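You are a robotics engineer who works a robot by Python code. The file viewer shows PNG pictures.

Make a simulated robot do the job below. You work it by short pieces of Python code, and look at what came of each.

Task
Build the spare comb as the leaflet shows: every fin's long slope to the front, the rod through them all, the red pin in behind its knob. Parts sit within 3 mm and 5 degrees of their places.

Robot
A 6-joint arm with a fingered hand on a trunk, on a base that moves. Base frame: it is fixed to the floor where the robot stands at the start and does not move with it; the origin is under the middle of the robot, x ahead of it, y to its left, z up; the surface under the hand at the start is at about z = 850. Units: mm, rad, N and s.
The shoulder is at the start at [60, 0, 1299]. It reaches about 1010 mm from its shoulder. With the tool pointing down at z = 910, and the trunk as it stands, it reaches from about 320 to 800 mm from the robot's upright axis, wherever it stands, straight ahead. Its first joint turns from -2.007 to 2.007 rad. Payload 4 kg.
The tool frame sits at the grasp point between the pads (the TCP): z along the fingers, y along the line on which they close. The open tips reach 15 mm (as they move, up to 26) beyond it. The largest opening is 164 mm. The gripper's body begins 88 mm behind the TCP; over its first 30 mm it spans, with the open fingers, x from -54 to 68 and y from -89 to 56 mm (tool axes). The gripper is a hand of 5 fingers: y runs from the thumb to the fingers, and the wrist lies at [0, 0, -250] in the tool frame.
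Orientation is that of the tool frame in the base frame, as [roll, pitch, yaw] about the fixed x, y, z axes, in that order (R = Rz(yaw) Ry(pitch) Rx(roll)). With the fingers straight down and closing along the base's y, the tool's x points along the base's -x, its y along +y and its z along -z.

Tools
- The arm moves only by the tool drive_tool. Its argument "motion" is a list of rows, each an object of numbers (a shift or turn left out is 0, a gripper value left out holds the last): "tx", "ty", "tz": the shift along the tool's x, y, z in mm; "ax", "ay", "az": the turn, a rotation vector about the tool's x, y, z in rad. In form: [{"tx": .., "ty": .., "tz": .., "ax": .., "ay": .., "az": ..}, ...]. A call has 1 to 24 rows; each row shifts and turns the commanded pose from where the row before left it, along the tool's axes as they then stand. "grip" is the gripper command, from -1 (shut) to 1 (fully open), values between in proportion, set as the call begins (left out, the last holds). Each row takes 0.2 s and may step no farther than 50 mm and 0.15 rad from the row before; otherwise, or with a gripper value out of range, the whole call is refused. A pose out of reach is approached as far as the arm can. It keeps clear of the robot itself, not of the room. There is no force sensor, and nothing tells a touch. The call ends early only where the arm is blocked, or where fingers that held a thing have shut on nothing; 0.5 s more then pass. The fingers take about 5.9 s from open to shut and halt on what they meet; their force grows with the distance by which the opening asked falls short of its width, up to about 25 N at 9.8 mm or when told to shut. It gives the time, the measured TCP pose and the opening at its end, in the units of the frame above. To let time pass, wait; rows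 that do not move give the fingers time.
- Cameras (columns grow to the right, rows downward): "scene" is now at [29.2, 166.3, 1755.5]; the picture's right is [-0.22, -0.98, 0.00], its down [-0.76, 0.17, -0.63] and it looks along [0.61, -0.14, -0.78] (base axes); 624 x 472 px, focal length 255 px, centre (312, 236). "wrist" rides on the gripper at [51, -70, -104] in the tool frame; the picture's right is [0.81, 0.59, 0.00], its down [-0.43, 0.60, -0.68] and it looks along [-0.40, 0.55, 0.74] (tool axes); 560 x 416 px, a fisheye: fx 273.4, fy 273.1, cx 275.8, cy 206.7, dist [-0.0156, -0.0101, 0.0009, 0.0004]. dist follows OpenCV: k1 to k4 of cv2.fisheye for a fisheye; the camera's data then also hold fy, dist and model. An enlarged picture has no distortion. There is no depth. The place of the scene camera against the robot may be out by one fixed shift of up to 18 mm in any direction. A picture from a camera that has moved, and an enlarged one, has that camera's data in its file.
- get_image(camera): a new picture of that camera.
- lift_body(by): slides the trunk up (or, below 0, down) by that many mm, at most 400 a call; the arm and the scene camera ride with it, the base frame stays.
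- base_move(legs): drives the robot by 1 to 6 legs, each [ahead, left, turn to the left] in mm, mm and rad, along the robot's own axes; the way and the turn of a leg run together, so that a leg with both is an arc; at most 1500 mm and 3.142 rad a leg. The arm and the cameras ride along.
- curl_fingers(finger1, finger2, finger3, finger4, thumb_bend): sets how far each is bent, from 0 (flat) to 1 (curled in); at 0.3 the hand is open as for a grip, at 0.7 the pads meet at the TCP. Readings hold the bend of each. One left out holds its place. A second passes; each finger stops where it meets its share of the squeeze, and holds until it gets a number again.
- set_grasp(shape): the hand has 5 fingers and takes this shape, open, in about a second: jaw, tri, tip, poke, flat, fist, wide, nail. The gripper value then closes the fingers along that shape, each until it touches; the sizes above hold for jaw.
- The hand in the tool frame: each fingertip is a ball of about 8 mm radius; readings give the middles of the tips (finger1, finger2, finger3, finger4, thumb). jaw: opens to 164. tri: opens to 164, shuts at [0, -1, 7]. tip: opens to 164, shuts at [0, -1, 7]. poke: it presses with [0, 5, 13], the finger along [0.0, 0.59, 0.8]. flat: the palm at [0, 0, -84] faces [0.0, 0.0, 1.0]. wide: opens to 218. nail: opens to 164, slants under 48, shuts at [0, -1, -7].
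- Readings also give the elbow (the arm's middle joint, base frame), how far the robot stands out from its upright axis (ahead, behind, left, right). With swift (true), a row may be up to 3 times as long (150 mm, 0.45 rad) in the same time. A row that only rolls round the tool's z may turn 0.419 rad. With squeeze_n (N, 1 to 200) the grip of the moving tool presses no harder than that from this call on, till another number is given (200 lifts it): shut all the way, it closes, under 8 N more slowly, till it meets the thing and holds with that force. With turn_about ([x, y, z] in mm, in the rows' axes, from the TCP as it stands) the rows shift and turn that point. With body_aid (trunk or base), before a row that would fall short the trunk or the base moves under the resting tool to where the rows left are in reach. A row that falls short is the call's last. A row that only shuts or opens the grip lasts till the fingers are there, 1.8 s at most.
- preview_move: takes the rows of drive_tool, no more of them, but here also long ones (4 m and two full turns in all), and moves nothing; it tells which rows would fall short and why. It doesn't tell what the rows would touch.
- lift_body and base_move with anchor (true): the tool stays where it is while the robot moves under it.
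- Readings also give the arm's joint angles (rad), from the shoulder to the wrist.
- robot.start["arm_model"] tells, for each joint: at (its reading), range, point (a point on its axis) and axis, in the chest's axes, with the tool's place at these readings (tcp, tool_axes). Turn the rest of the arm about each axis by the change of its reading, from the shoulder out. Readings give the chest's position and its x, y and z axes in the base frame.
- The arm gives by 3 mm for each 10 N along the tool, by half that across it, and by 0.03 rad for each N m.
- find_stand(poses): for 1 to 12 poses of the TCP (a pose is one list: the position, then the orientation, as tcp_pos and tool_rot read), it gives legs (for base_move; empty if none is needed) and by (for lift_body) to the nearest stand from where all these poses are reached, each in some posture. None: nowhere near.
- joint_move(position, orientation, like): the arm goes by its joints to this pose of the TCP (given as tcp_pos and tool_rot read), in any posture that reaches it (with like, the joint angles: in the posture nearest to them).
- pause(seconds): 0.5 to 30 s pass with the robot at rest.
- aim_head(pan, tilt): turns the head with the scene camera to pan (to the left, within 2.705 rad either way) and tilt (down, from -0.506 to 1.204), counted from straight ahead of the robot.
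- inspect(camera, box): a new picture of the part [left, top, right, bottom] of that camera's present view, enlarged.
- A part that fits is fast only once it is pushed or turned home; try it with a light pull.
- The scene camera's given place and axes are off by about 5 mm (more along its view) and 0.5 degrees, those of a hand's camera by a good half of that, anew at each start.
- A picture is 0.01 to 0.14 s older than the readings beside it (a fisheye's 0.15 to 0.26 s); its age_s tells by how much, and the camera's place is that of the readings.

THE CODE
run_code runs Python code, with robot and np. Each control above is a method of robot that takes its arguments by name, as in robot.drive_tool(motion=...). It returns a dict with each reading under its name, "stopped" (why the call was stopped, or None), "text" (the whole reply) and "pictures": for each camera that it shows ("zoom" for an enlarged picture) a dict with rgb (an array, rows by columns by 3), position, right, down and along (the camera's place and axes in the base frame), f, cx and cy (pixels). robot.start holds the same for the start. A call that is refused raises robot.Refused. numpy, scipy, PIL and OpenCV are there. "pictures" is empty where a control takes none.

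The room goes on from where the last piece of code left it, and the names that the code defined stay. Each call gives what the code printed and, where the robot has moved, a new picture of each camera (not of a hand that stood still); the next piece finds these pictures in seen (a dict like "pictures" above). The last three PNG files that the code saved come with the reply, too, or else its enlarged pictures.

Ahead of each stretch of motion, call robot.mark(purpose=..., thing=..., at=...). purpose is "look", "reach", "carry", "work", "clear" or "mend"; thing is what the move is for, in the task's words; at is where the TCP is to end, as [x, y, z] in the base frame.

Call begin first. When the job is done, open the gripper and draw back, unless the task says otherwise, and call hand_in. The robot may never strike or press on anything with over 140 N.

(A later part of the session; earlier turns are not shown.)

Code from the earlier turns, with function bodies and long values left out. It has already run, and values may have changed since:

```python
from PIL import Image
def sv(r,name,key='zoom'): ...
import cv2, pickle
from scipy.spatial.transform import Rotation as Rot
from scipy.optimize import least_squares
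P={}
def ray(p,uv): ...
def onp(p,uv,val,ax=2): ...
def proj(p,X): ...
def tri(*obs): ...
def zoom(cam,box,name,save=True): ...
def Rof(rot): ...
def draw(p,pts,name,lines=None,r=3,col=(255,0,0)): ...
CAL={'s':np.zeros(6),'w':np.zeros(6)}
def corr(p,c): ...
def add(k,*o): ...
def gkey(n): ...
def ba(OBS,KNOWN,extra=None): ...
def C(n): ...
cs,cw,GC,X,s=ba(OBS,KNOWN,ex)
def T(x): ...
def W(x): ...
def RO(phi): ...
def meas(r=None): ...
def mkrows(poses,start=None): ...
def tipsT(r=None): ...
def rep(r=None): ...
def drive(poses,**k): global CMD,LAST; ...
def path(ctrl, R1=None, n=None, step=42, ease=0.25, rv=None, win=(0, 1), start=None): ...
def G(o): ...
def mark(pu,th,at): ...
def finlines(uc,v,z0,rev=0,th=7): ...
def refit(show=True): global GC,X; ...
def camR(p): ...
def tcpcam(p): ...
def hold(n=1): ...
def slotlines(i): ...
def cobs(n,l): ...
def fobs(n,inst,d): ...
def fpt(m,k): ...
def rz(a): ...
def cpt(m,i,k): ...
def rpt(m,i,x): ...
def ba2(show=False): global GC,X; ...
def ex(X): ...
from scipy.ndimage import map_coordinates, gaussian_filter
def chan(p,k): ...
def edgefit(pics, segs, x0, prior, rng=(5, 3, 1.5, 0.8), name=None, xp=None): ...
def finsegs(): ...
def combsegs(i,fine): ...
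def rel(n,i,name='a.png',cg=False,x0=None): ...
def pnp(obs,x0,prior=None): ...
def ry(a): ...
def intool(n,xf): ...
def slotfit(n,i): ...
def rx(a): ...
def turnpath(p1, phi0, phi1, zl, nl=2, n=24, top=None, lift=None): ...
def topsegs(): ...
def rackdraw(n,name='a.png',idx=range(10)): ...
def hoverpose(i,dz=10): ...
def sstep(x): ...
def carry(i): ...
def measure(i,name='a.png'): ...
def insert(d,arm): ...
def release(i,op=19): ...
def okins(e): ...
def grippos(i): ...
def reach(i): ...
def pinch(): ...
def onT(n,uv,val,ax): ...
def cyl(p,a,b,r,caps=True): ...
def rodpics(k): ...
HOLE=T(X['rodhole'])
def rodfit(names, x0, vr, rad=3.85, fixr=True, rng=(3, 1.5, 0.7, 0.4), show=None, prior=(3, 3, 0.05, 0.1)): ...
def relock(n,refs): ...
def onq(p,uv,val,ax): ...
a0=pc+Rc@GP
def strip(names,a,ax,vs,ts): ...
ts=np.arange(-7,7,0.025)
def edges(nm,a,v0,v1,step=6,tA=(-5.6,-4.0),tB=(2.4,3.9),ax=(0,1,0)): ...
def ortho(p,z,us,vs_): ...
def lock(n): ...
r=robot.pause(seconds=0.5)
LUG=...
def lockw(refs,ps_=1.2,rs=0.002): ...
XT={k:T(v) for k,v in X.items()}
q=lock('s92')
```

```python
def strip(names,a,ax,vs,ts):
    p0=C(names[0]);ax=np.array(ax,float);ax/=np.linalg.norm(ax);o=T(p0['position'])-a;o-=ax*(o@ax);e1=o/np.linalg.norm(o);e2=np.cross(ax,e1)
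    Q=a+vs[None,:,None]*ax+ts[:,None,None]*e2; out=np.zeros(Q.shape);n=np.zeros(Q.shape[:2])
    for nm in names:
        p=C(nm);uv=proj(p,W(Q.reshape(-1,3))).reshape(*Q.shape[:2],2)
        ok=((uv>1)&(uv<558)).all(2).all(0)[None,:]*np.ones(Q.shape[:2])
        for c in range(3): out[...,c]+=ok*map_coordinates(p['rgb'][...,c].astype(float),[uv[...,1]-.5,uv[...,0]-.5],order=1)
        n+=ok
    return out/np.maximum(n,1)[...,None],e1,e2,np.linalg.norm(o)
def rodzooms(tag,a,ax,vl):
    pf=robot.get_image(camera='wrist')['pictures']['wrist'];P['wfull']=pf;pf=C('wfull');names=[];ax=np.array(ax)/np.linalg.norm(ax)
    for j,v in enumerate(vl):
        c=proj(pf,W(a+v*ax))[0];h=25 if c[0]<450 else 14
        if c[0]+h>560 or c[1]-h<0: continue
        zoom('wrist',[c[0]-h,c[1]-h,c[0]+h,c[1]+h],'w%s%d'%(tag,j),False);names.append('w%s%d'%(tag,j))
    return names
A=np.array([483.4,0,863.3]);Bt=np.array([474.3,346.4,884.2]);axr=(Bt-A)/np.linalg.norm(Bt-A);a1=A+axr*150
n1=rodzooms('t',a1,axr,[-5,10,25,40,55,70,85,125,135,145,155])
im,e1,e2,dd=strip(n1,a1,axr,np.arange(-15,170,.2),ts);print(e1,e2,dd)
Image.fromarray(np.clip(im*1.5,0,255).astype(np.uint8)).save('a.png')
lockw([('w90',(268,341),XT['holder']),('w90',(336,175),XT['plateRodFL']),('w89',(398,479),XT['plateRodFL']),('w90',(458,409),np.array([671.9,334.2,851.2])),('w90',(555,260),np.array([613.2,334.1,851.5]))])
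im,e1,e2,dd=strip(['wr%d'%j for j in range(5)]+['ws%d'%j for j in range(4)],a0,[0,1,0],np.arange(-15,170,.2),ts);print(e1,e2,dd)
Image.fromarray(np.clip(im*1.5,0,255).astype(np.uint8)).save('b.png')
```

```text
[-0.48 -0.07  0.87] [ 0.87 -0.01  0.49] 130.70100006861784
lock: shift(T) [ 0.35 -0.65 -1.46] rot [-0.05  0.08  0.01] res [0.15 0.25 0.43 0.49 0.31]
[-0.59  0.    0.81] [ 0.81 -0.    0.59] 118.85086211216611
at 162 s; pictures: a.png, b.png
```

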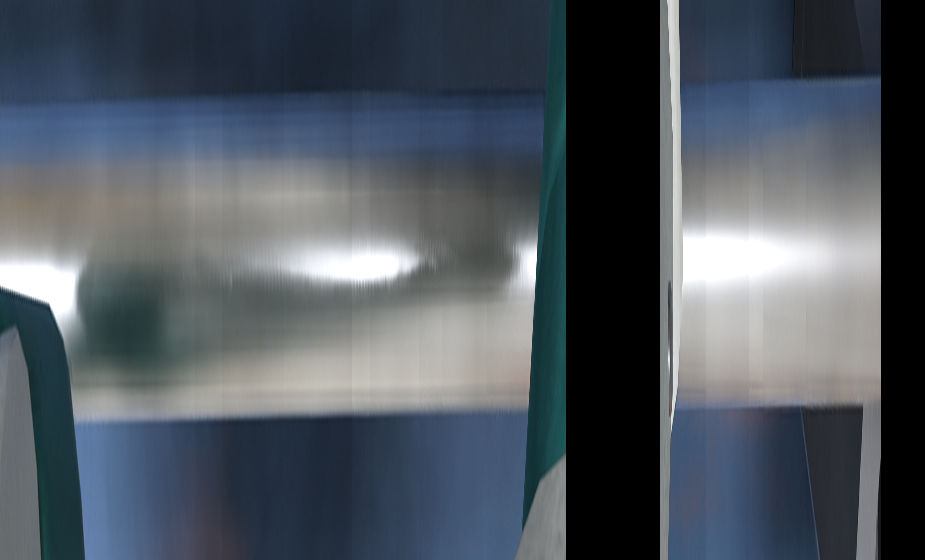

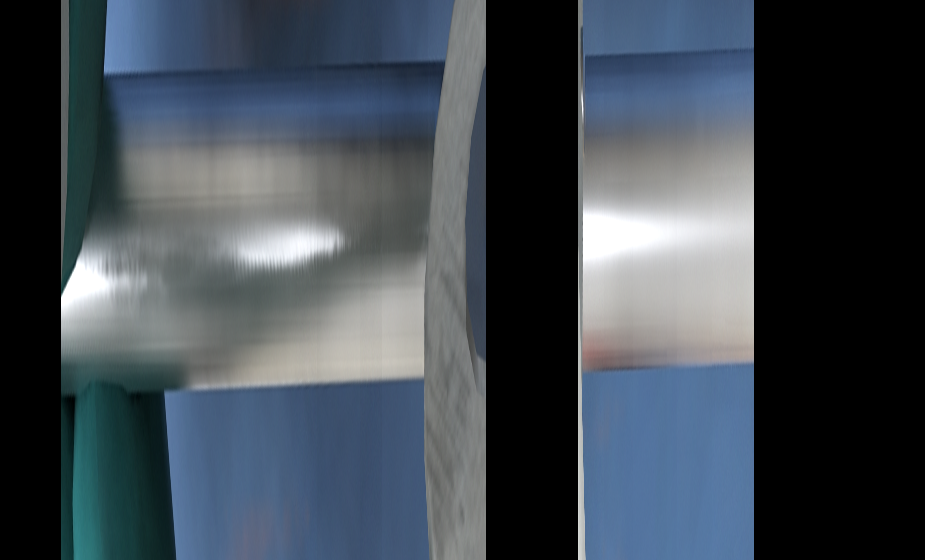

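```python
pc,Rc=tcpcam(P['w94']); CMD=[pc+[-0.4,-1.0,-0.1],meas()[1]]
A=np.array([483.4,-0.3,863.3]);Bt=np.array([473.2,346.2,884.2]);axr=(Bt-A)/np.linalg.norm(Bt-A)
rodg=A+axr*113;print(rodg)
Rg=rz(np.arctan2(-axr[0],axr[1]))@rx(np.degrees(np.arcsin(axr[2])))@RO(1.5*np.pi)
GP=np.array([0,-1.0,3.6])
tg=rodg-Rg@GP+[2.0,0,0];print(tg)
g,R0=CMD[0].copy(),CMD[1].copy()
t0_=Rot.from_matrix(R0@RO(np.pi/2).T).as_rotvec();t1_=Rot.from_matrix(Rg@RO(1.5*np.pi).T).as_rotvec();ps=[]
for k in range(1,25):
    s=max(0,k-1.5)/22.5; q=g+(tg-g)*sstep(k/22); q[2]=np.interp(k,[0,1,2,3,5,18,24],[g[2],g[2]+5,g[2]+13,g[2]+19,g[2]+24,g[2]+20,tg[2]+28])
    ps.append((q,Rot.from_rotvec(t0_+(t1_-t0_)*min(1,k/16)).as_matrix()@RO(np.pi/2+np.pi*s)))
print(max(np.linalg.norm([r_['ax'],r_['ay'],r_['az']]) for r_ in mkrows(ps)))
print(robot.preview_move(motion=mkrows(ps))['text'])
print(robot.preview_move(motion=mkrows(ps[3::4]+[(tg,Rg),(np.array([484,110,898]),RO(1.5*np.pi)),(np.array([484,190,898]),RO(1.5*np.pi)),(np.array([484,215,898]),RO(1.5*np.pi)),(np.array([484,226,898]),RO(1.5*np.pi))]))['text'])
```

```text
[480.08 112.45 870.1 ]
[481.09 112.2  873.69]
0.13962634015954659
every row is in reach
fingertips at the last pose, as now bent (base frame): [[476.0, -204.0, 899.0], [477.0, -101.0, 894.0], [483.0, -89.0, 893.0], [555.0, -16.0, 911.0], [490.0, -98.0, 896.0]]
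every row is in reach
fingertips at the last pose, as now bent (base frame): [[522.0, -101.0, 902.0], [526.0, 1.0, 891.0], [533.0, 13.0, 889.0], [607.0, 84.0, 901.0], [539.0, 3.0, 892.0]]
at 162 s; pictures: scene, wrist
```

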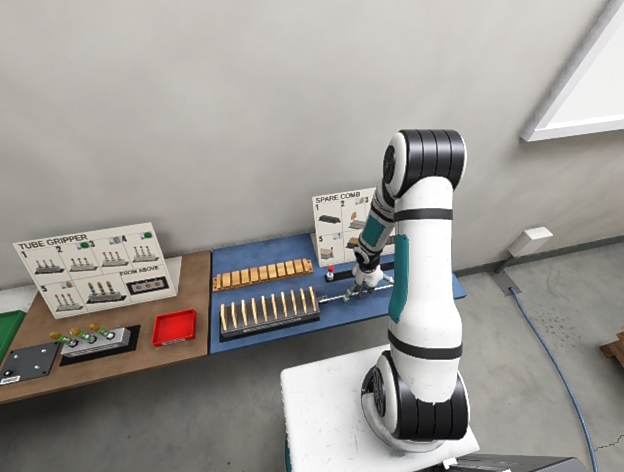

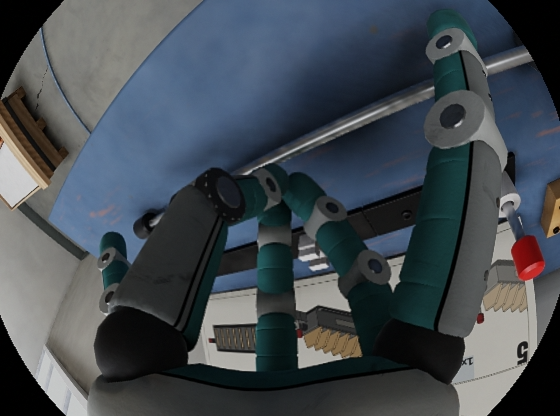

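```python
mark('mend','rod',tg)
r=drive(ps,grip=G(25))
r=robot.pause(seconds=0.5); LAST=r; rep()
p=zoom('wrist',[190,40,390,250],'w100',False);print(tcpcam(p)[0]-CMD[0])
p=C('w100');draw(p,W(tipsT()),'a.png',cyl(p,A,A+axr*200,4,False))
p=zoom('wrist',[60,225,140,305],'w101',False)
p=C('w101');draw(p,W([HOLE,XT['pinhole']]),'b.png',cyl(p,A+axr*200,Bt,4,False))
p=zoom('scene',[300,240,420,330],'s101',False)
p=C('s101');draw(p,None,'c.png',cyl(p,A,Bt,4,False))
```

```text
t 167.0 stopped None tcp [480.62 114.37 902.  ] err [-0.47  2.17  0.31] roterr(deg,T) [-0.12 -0.21 -0.02] open 25.2
  tips [[12.1, 16.9, 6.9], [-11.9, 16.9, 6.3], [0.6, -20.6, 5.8]] q [0.459, 0.754, 0.0, 2.1, 0.176, 0.316, 2.478]
t 167.5 stopped None tcp [480.71 114.41 902.2 ] err [-0.38  2.21  0.51] roterr(deg,T) [-0.12 -0.27  0.14] open 25.2
  tips [[12.1, 16.9, 6.9], [-11.9, 16.9, 6.3], [0.6, -20.6, 5.8]] q [0.459, 0.754, 0.0, 2.1, 0.176, 0.316, 2.475]
[-0.75  1.54  0.04]
at 168 s; pictures: scene, wrist, a.png, b.png, c.png
```

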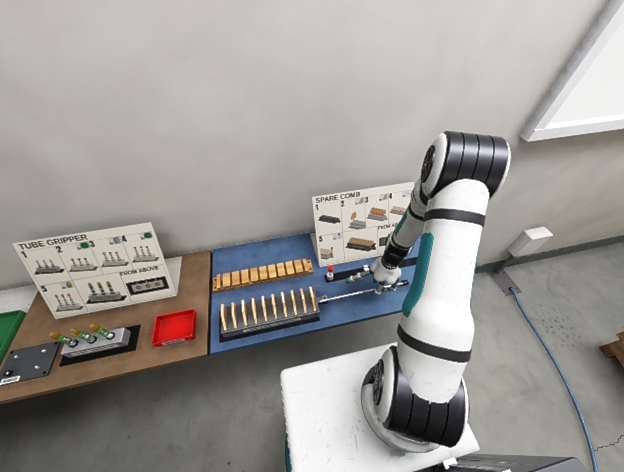

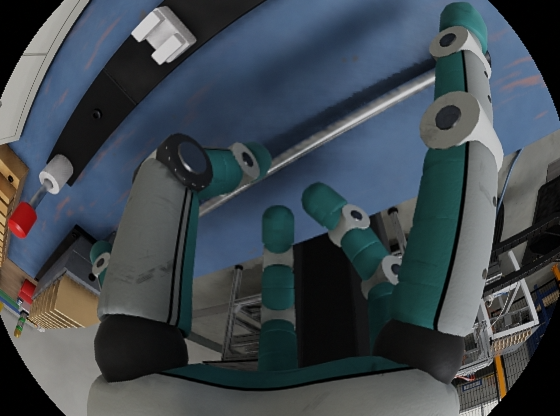

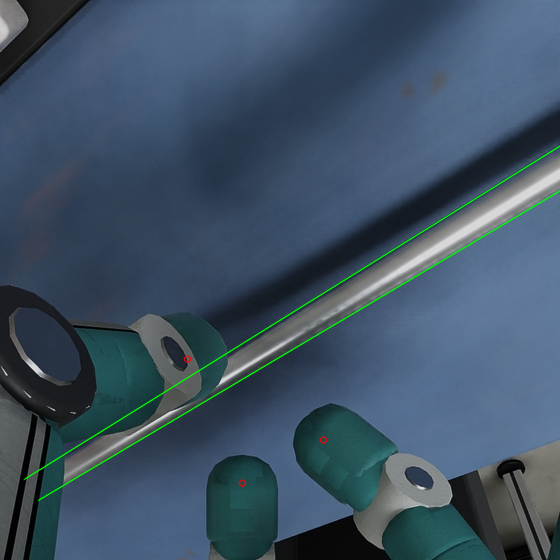

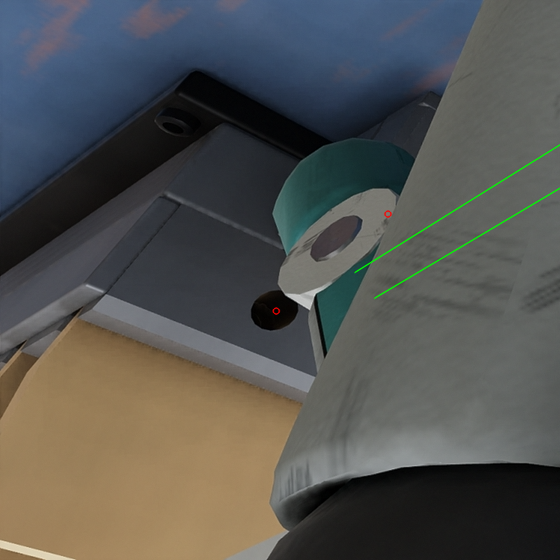

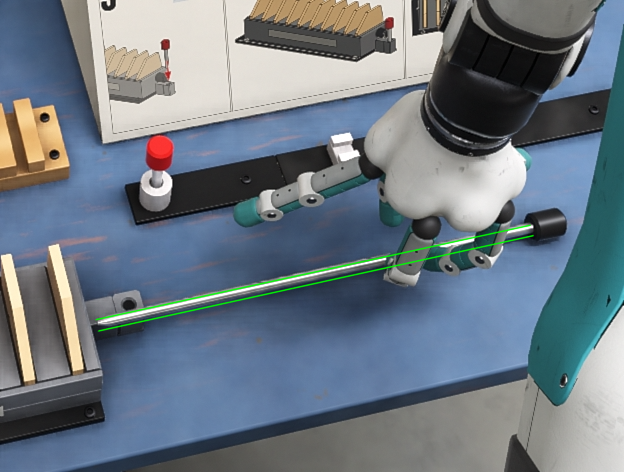

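```python
tg=tg+[0,-1.5,-0.2]
r=drive(path([tg],n=4))
p=zoom('wrist',[190,100,390,250],'w102',False);print(tcpcam(p)[0]-CMD[0])
p=C('w102');draw(p,None,'a.png',cyl(p,A,A+axr*200,4,False))
assert abs(meas()[0][2]-CMD[0][2])<2.2
r=drive(hold(1),grip=-1)
rodpics(9)
p=zoom('wrist',[60,245,140,325],'w103')
```

```text
t 168.6 stopped None tcp [481.98 110.92 874.5 ] err [0.89 0.22 1.01] roterr(deg,T) [-0.12 -0.27  0.26] open 25.2
  tips [[12.1, 16.9, 6.9], [-11.9, 16.9, 6.3], [0.6, -20.6, 5.8]] q [0.464, 0.833, 0.0, 2.061, 0.199, 0.278, 2.445]
[-0.2   1.41  0.15]
t 170.3 stopped None tcp [481.94 111.02 874.4 ] err [0.85 0.31 0.91] roterr(deg,T) [-0.12 -0.27  0.26] open 6.8
  tips [[5.2, 3.6, 3.7], [-7.4, 4.1, 4.1], [0.4, -2.9, 2.6]] q [0.464, 0.833, 0.0, 2.061, 0.201, 0.276, 2.443]
cam-cmd [-0.28  1.43 -0.01]
at 170 s; pictures: scene, wrist, a.png, rod9.png, w103.png
```

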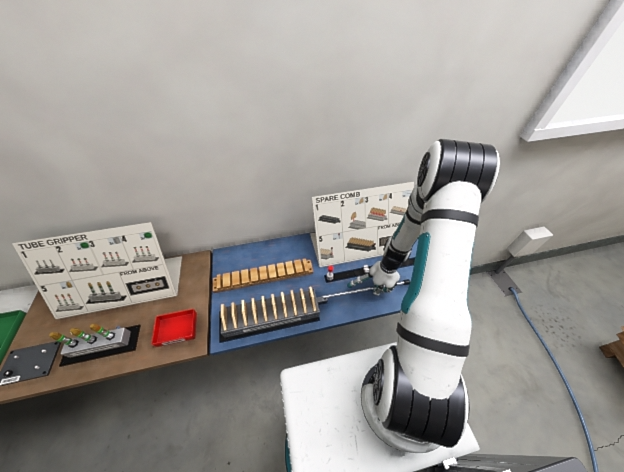

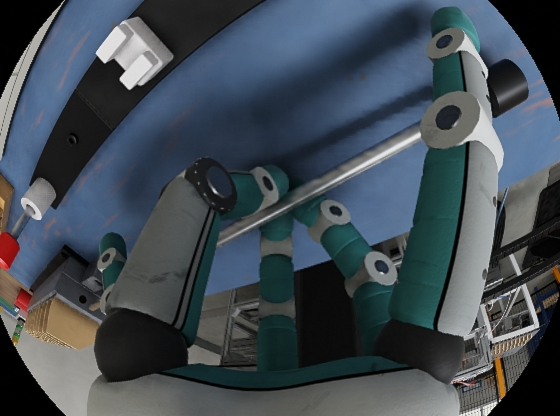

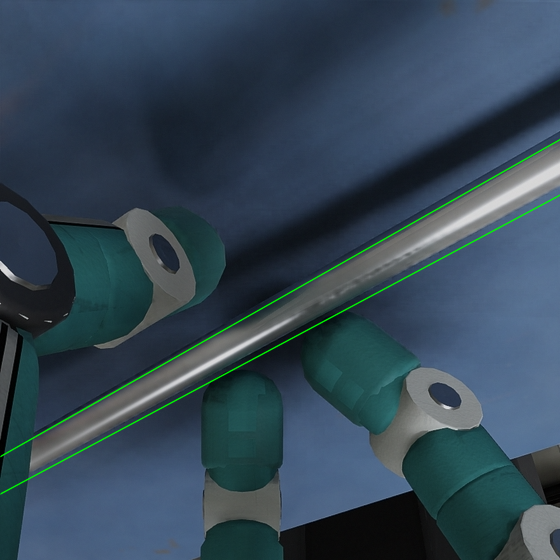

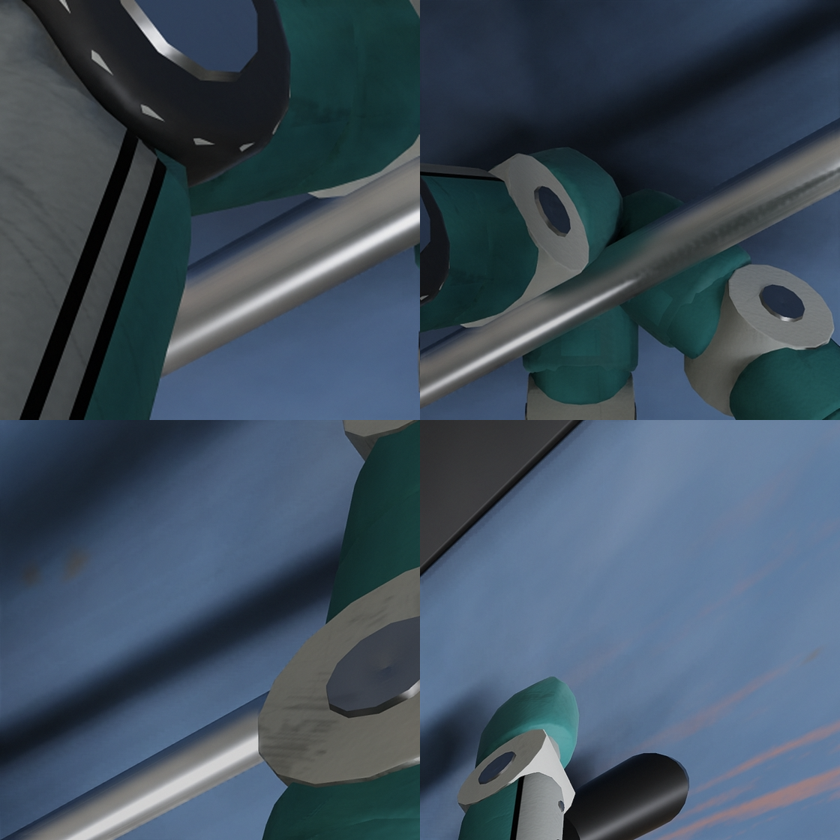

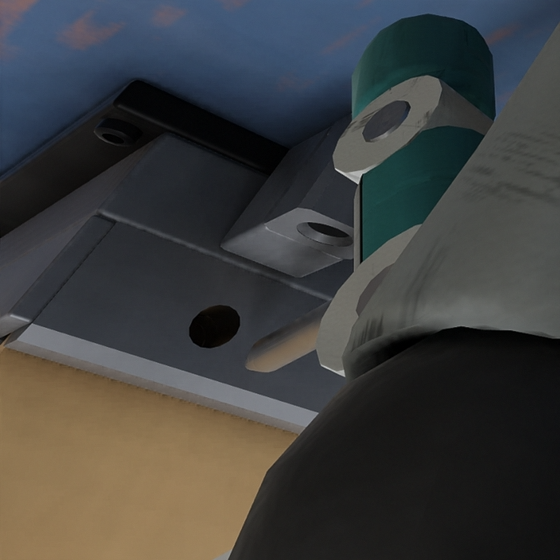

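```python
r=robot.pause(seconds=0.6); LAST=r; rep(); print(r['bend'])
rodpics(10)
p=zoom('wrist',[65,270,120,325],'w104')
zoom('scene',[295,275,347,315],'s104')
zoom('scene',[300,240,420,330],'s105',False)
```

```text
t 170.9 stopped None tcp [481.94 111.02 874.3 ] err [0.85 0.31 0.81] roterr(deg,T) [-0.12 -0.27  0.26] open 3.3
  tips [[5.9, 5.9, 4.6], [-5.9, 4.6, 5.9], [0.5, -5.3, 3.9]] q [0.464, 0.833, 0.0, 2.061, 0.199, 0.276, 2.445]
[0.0, 0.7, 0.7, 0.0, 0.69]
cam-cmd [-0.22  1.45  0.01]
at 171 s; pictures: scene, wrist, rod10.png, w104.png, s104.png
```

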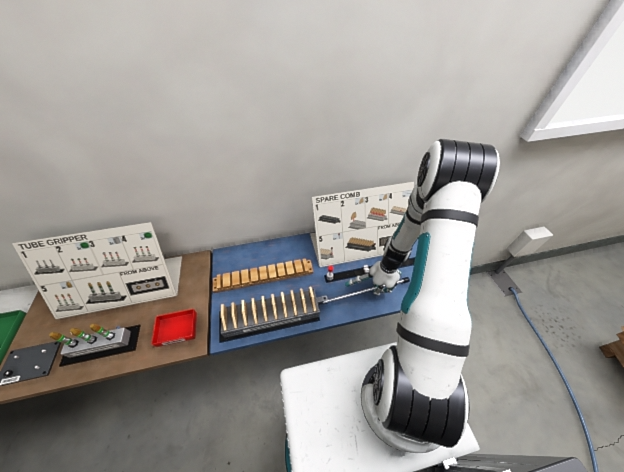

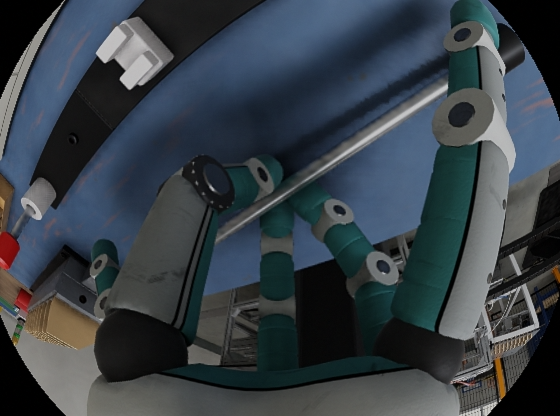

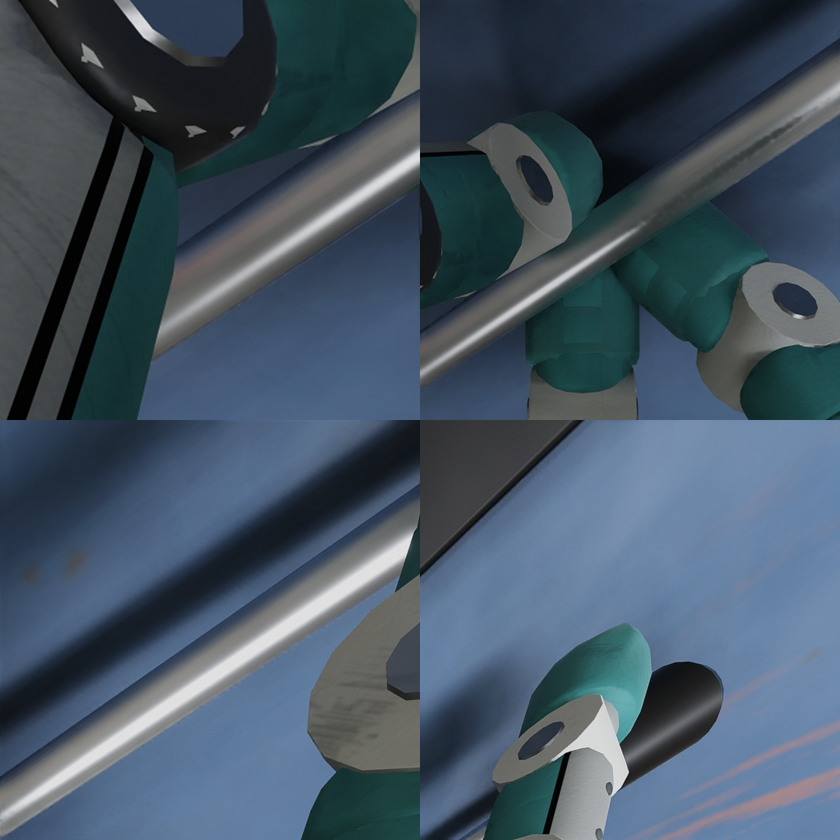

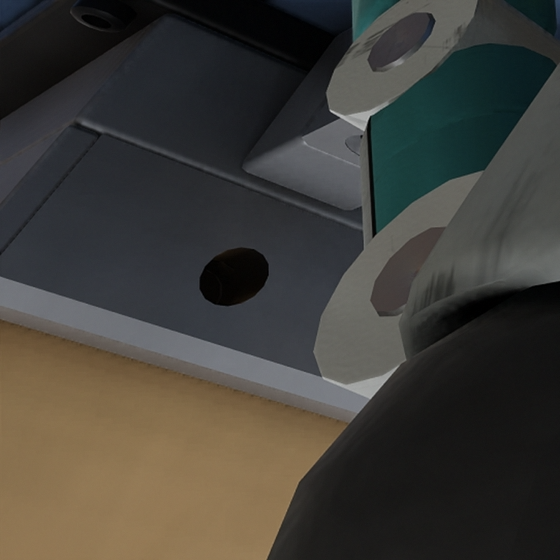

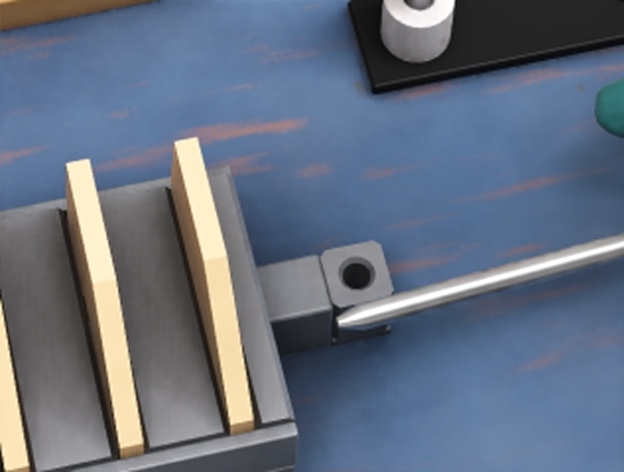

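```python
zoom('scene',[300,240,420,330],'s106')
zoom('scene',[360,260,420,305],'s107')
rodpics(11)
r2=robot.get_image(camera='wrist');print(r2['text'])
print(np.abs(P['wb11']['rgb'].astype(float)-P['wb10']['rgb']).mean())
```

```text
cam-cmd [-0.22  1.45  0.01]
taken
2.618232355442177
at 171 s; pictures: s106.png, s107.png, rod11.png
```

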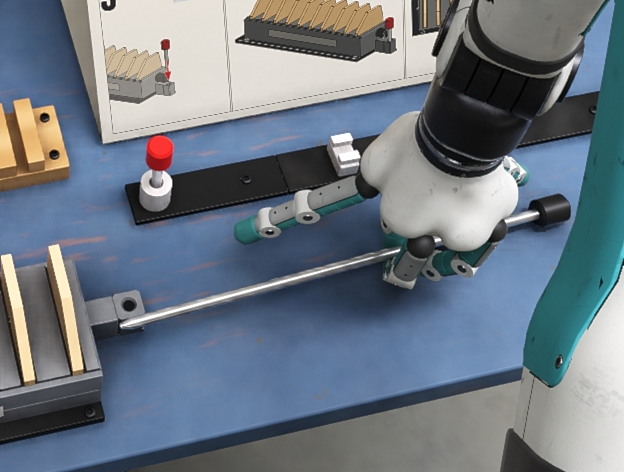

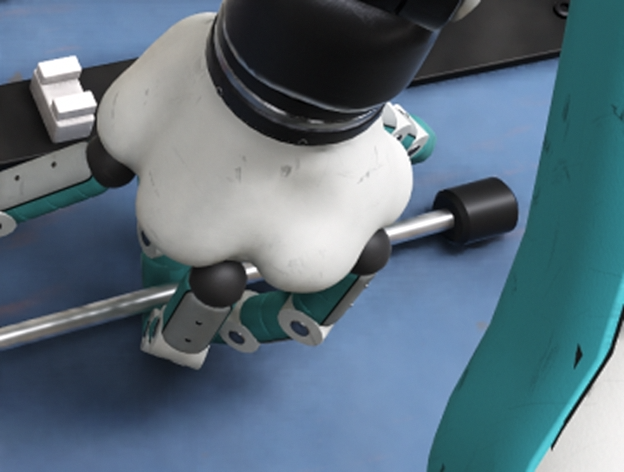

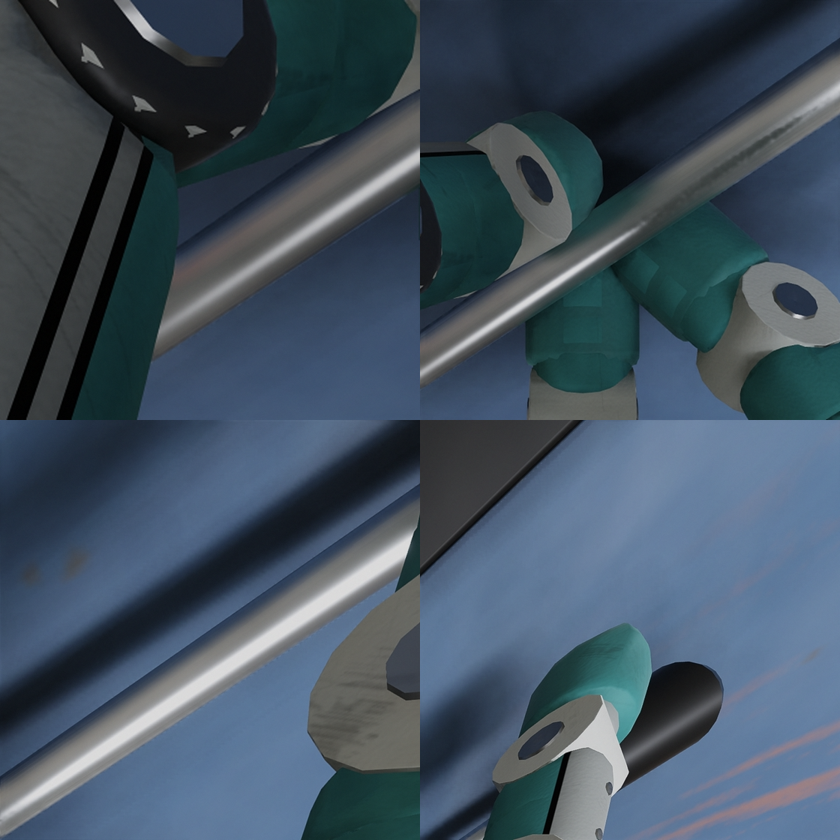

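```python
def quick(k):
    a=zoom('wrist',[190,0,490,300],'wq%d'%k,False)['rgb'];b=zoom('scene',[305,265,420,325],'sq%d'%k,False)['rgb']
    return np.hstack([cv2.resize(a[200:,:],(467,300)),b[86:386]])
ims=[]
r=drive(hold(2),squeeze_n=6); print(r['bend']); ims.append(quick(0))
for k in (1,2):
    r=robot.pause(seconds=0.5); LAST=r; rep(); print(r['bend']); ims.append(quick(k))
Image.fromarray(np.vstack(ims)).save('a.png')
```

```text
t 171.8 stopped None tcp [481.98 110.92 874.4 ] err [0.89 0.22 0.91] roterr(deg,T) [-0.12 -0.27  0.26] open 3.3
  tips [[7.1, 5.0, 5.5], [-5.9, 4.6, 5.9], [-0.4, -5.7, 4.0]] q [0.464, 0.833, 0.0, 2.061, 0.199, 0.276, 2.445]
[0.09, 0.7, 0.7, 0.1, 0.69]
t 172.3 stopped None tcp [481.94 111.02 874.4 ] err [0.85 0.31 0.91] roterr(deg,T) [-0.12 -0.27  0.26] open 3.5
  tips [[6.9, 5.9, 5.8], [-5.8, 6.0, 6.6], [-0.3, -7.4, 5.3]] q [0.464, 0.833, 0.0, 2.061, 0.199, 0.276, 2.445]
[0.15, 0.7, 0.7, 0.14, 0.69]
t 172.8 stopped None tcp [481.94 111.02 874.4 ] err [0.85 0.31 0.91] roterr(deg,T) [-0.12 -0.27  0.26] open 2.6
  tips [[6.9, 5.9, 5.8], [-6.0, 6.1, 7.0], [-0.2, -6.3, 5.6]] q [0.464, 0.833, 0.0, 2.061, 0.199, 0.276, 2.445]
[0.17, 0.7, 0.7, 0.17, 0.69]
at 173 s; pictures: scene, wrist, a.png
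```

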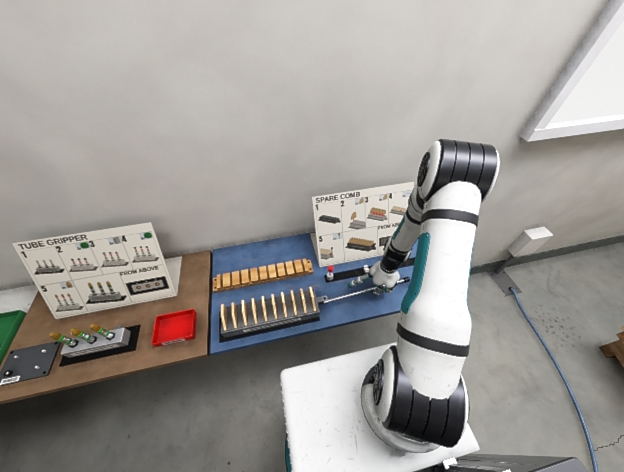

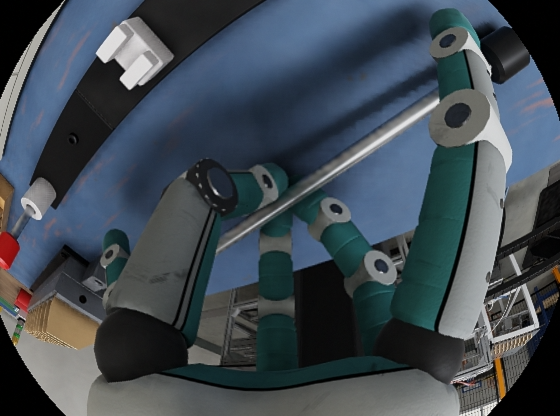

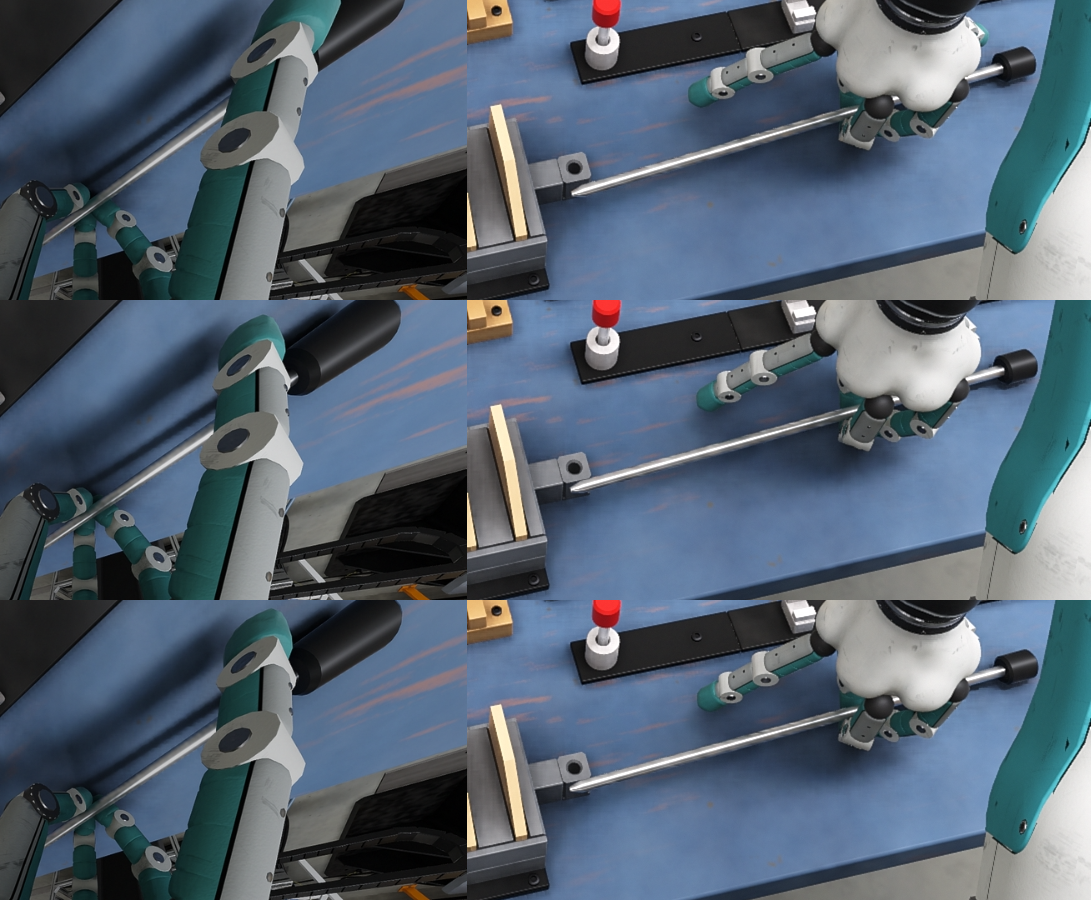

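```python
ims=[ims[-1]]
for k in (3,4):
    r=robot.pause(seconds=0.8); LAST=r; rep(); print(r['bend'],r['fingertips']); ims.append(quick(k))
Image.fromarray(np.vstack(ims)).save('a.png')
rodpics(12)
```

```text
t 173.6 stopped None tcp [481.94 111.02 874.4 ] err [0.85 0.31 0.91] roterr(deg,T) [-0.12 -0.27  0.26] open 2.6
  tips [[6.9, 5.9, 5.8], [-6.0, 6.1, 7.0], [-0.2, -6.3, 5.6]] q [0.464, 0.833, 0.0, 2.061, 0.199, 0.276, 2.445]
[0.27, 0.7, 0.7, 0.26, 0.69] [[89.9, -29.7, 4.9], [6.9, 5.9, 5.8], [-6.0, 6.1, 7.0], [-89.5, -29.0, 5.1], [-0.2, -6.3, 5.6]]
t 174.4 stopped None tcp [481.94 111.02 874.4 ] err [0.85 0.31 0.91] roterr(deg,T) [-0.12 -0.27  0.26] open 2.6
  tips [[6.9, 5.9, 5.8], [-6.0, 6.1, 7.0], [-0.2, -6.3, 5.6]] q [0.464, 0.833, 0.0, 2.061, 0.199, 0.276, 2.445]
[0.27, 0.7, 0.7, 0.28, 0.69] [[89.1, -29.7, 4.7], [6.9, 5.9, 5.8], [-6.0, 6.1, 7.0], [-87.6, -29.0, 5.3], [-0.2, -6.3, 5.6]]
cam-cmd [-0.3   1.42  0.01]
at 174 s; pictures: scene, wrist, a.png, rod12.png
```

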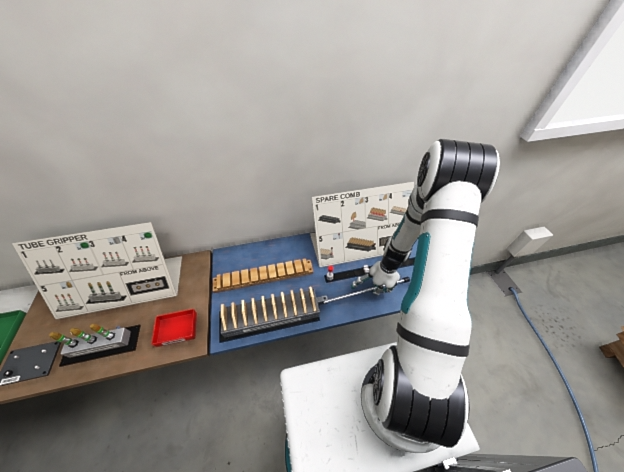

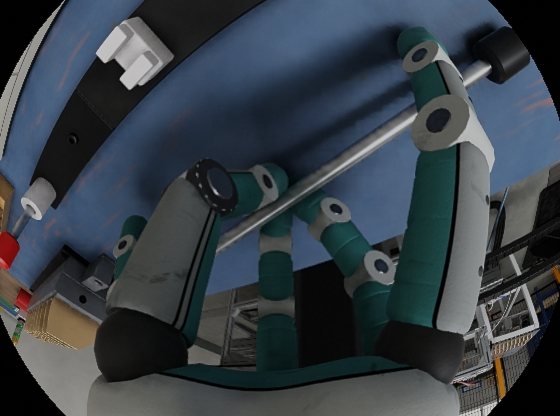

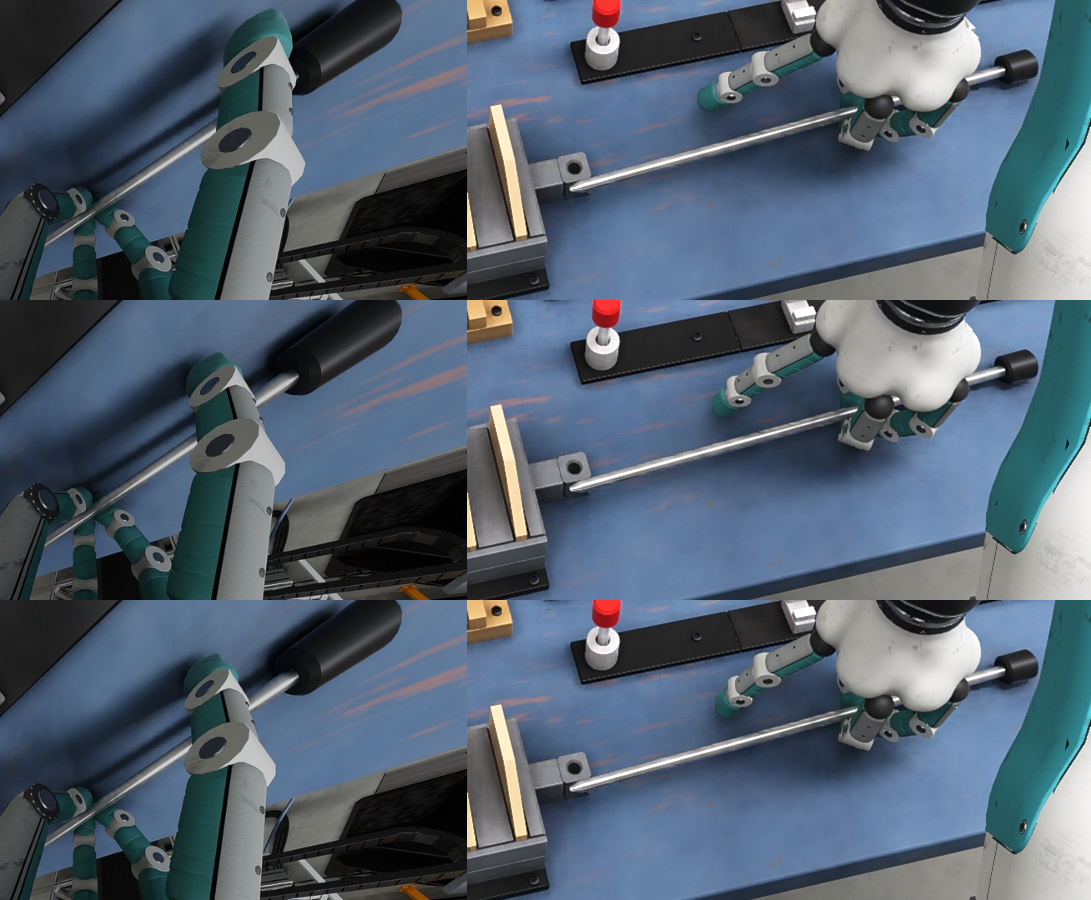

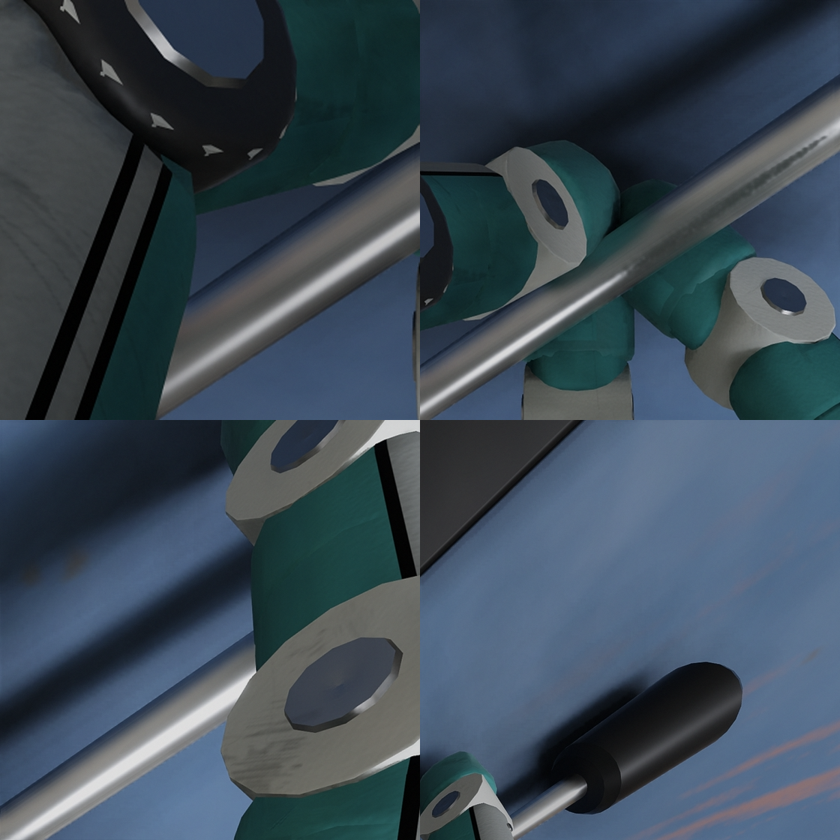

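```python
zoom('wrist',[55,250,135,330],'w108')
zoom('scene',[295,275,347,315],'s108')
zoom('scene',[360,260,420,305],'s109')
```

```text
at 174 s; pictures: w108.png, s108.png, s109.png
```

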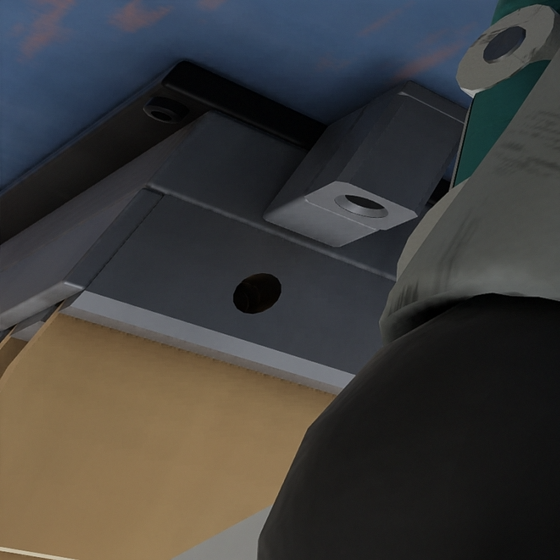

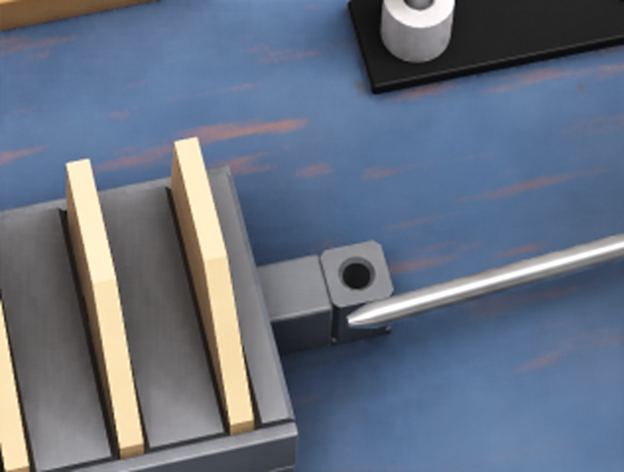

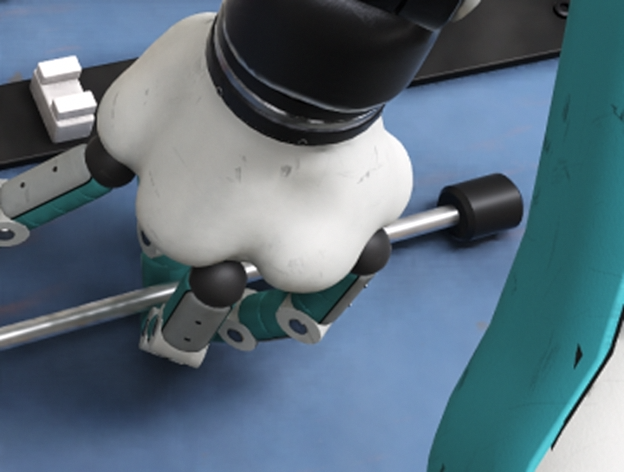

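```python
lockw([('w108',(257,293),HOLE),('w108',(361,206),XT['pinhole']),('w108',(166,112),XT['screwBR'])])
def locks(n,refs):
    base=corr(P[n],CAL['s'])
    s=least_squares(lambda c:np.r_[np.concatenate([proj(corr(P[n],CAL['s']+np.r_[0,0,0,c]),W(x))[0]-uv for uv,x in refs]),c/0.002],np.zeros(3),x_scale=.001)
    GC[gkey(n)]=np.r_[0,0,0,s.x];print('scene lock',np.degrees(s.x),s.fun[:-3])
locks('s108',[((356,274),XT['pinhole']),((373,89),XT['plateRodFL'])])
def wplane(obs):
    D=np.array([T(ray(C(n),uv)[1]) for n,uv in obs]);nn=np.linalg.svd(D)[2][-1];print('plane res',D@nn*130);return T(C(obs[0][0])['position']),nn
def hit(pl,n,uv):
    o,d=ray(C(n),uv);o=T(o);d=T(d);return o+d*((pl[0]-o)@pl[1])/(d@pl[1])
pl=wplane([('wd12',(333,418)),('wb12',(133,467)),('wc12',(213,497))])
tipn=hit(pl,'s108',(348,321));kn=hit(pl,'s109',(457,215));print(tipn,kn,np.linalg.norm(tipn-kn),T(tri((C('s109'),(457,215)),(C('wc12'),(213,497)))[0]))
axr=(tipn-kn)/np.linalg.norm(tipn-kn)
im,e1,e2,dd=strip(['wd12','wa12','wb12','wc12'],kn,axr,np.arange(-5,180,.2),ts);Image.fromarray(np.clip(im*1.5,0,255).astype(np.uint8)).save('a.png');print(e1,e2,dd)
```

```text
lock: shift(T) [ 0.14 -0.97 -0.25] rot [ 0.02 -0.05  0.  ] res [0.48 0.88 0.7 ]
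scene lock [-0.07 -0.06  0.03] [-0.53  1.36  0.44 -1.3 ]
plane res [ 0.54 -1.03  0.68]
[458.84 330.93 903.48] [493.35 -10.29 866.45] 344.95643553864716 [492.85  -9.52 867.36]
[ 0.57 -0.03  0.82] [ 0.82  0.14 -0.56] 119.6661408739475
at 174 s; pictures: a.png
```

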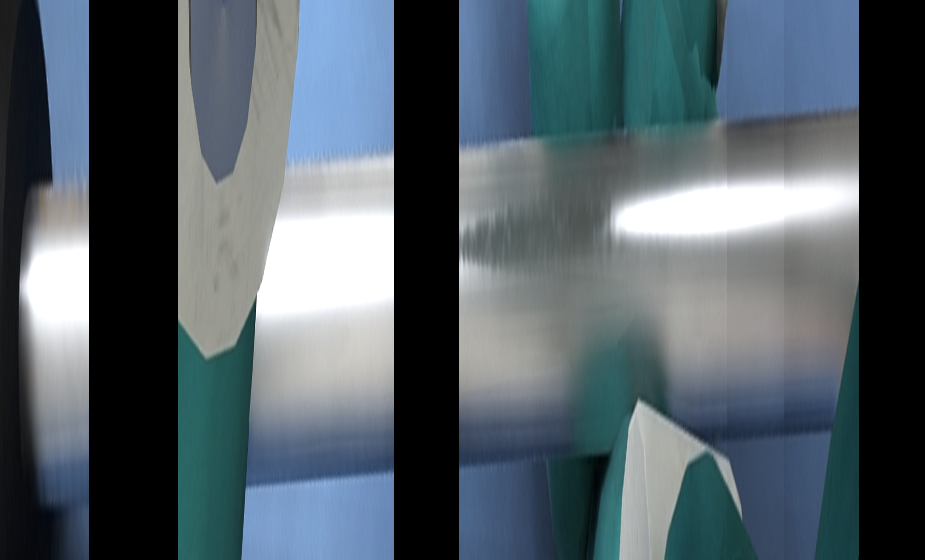

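```python
kn=np.array([494.2,-11.2,864.7]);tipn=np.array([457.6,331.3,906.1]);axr=(tipn-kn)/np.linalg.norm(tipn-kn)
pc=tcpcam(P['w108'])[0]+[0.14,-0.97,-0.25];print(pc,pc-CMD[0])
sg=(pc-kn)@axr;gp=kn+sg*axr;print(sg,gp)
def align(a,b):
    fr=lambda d:rz(np.arctan2(-d[0],d[1]))@rx(np.degrees(np.arcsin(d[2]/np.linalg.norm(d))))
    return fr(b)@fr(a).T
axt=np.array([0.003,np.cos(np.radians(4.7)),np.sin(np.radians(4.7))]);Q=align(axr,axt)
tipt=HOLE-12*axt
newp=tipt+Q@(pc-tipn);tg=CMD[0]+newp-pc;print(tg)
mark('mend','rod',tg)
ps=path([tg],Q@CMD[1],n=7,ease=0.4)
pv=robot.preview_move(motion=mkrows(ps))['text'];print(pv);assert 'every row' in pv
r=drive(ps)
r=robot.pause(seconds=0.5);LAST=r;rep()
rodpics(13)
zoom('wrist',[55,250,135,330],'w110')
zoom('scene',[295,275,347,315],'s110')
zoom('scene',[360,260,420,305],'s111',False)
```

```text
[480.93 111.15 873.25] [-0.16  0.45 -0.24]
123.21244653289513 [481.2  110.44 879.4 ]
[483.83 119.79 869.11]
every row is in reach
fingertips at the last pose, as now bent (base frame): [[473.0, -183.0, 863.0], [482.0, -94.0, 864.0], [489.0, -83.0, 863.0], [559.0, -28.0, 867.0], [496.0, -94.0, 865.0]]
t 176.3 stopped None tcp [483.64 121.92 870.4 ] err [-0.19  2.13  1.29] roterr(deg,T) [-0.07 -0.32  0.12] open 2.6
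  tips [[6.9, 5.9, 5.8], [-6.0, 6.1, 7.0], [-0.2, -6.3, 5.6]] q [0.422, 0.836, 0.0, 2.08, 0.115, 0.225, 2.679]
t 176.8 stopped None tcp [483.64 121.92 870.3 ] err [-0.19  2.13  1.19] roterr(deg,T) [-0.01 -0.33  0.11] open 2.6
  tips [[6.9, 5.9, 5.8], [-6.0, 6.1, 7.0], [-0.2, -6.3, 5.6]] q [0.422, 0.836, 0.0, 2.08, 0.115, 0.225, 2.679]
cam-cmd [ 0.56  1.56 -0.21]
at 177 s; pictures: scene, wrist, rod13.png, w110.png, s110.png
```

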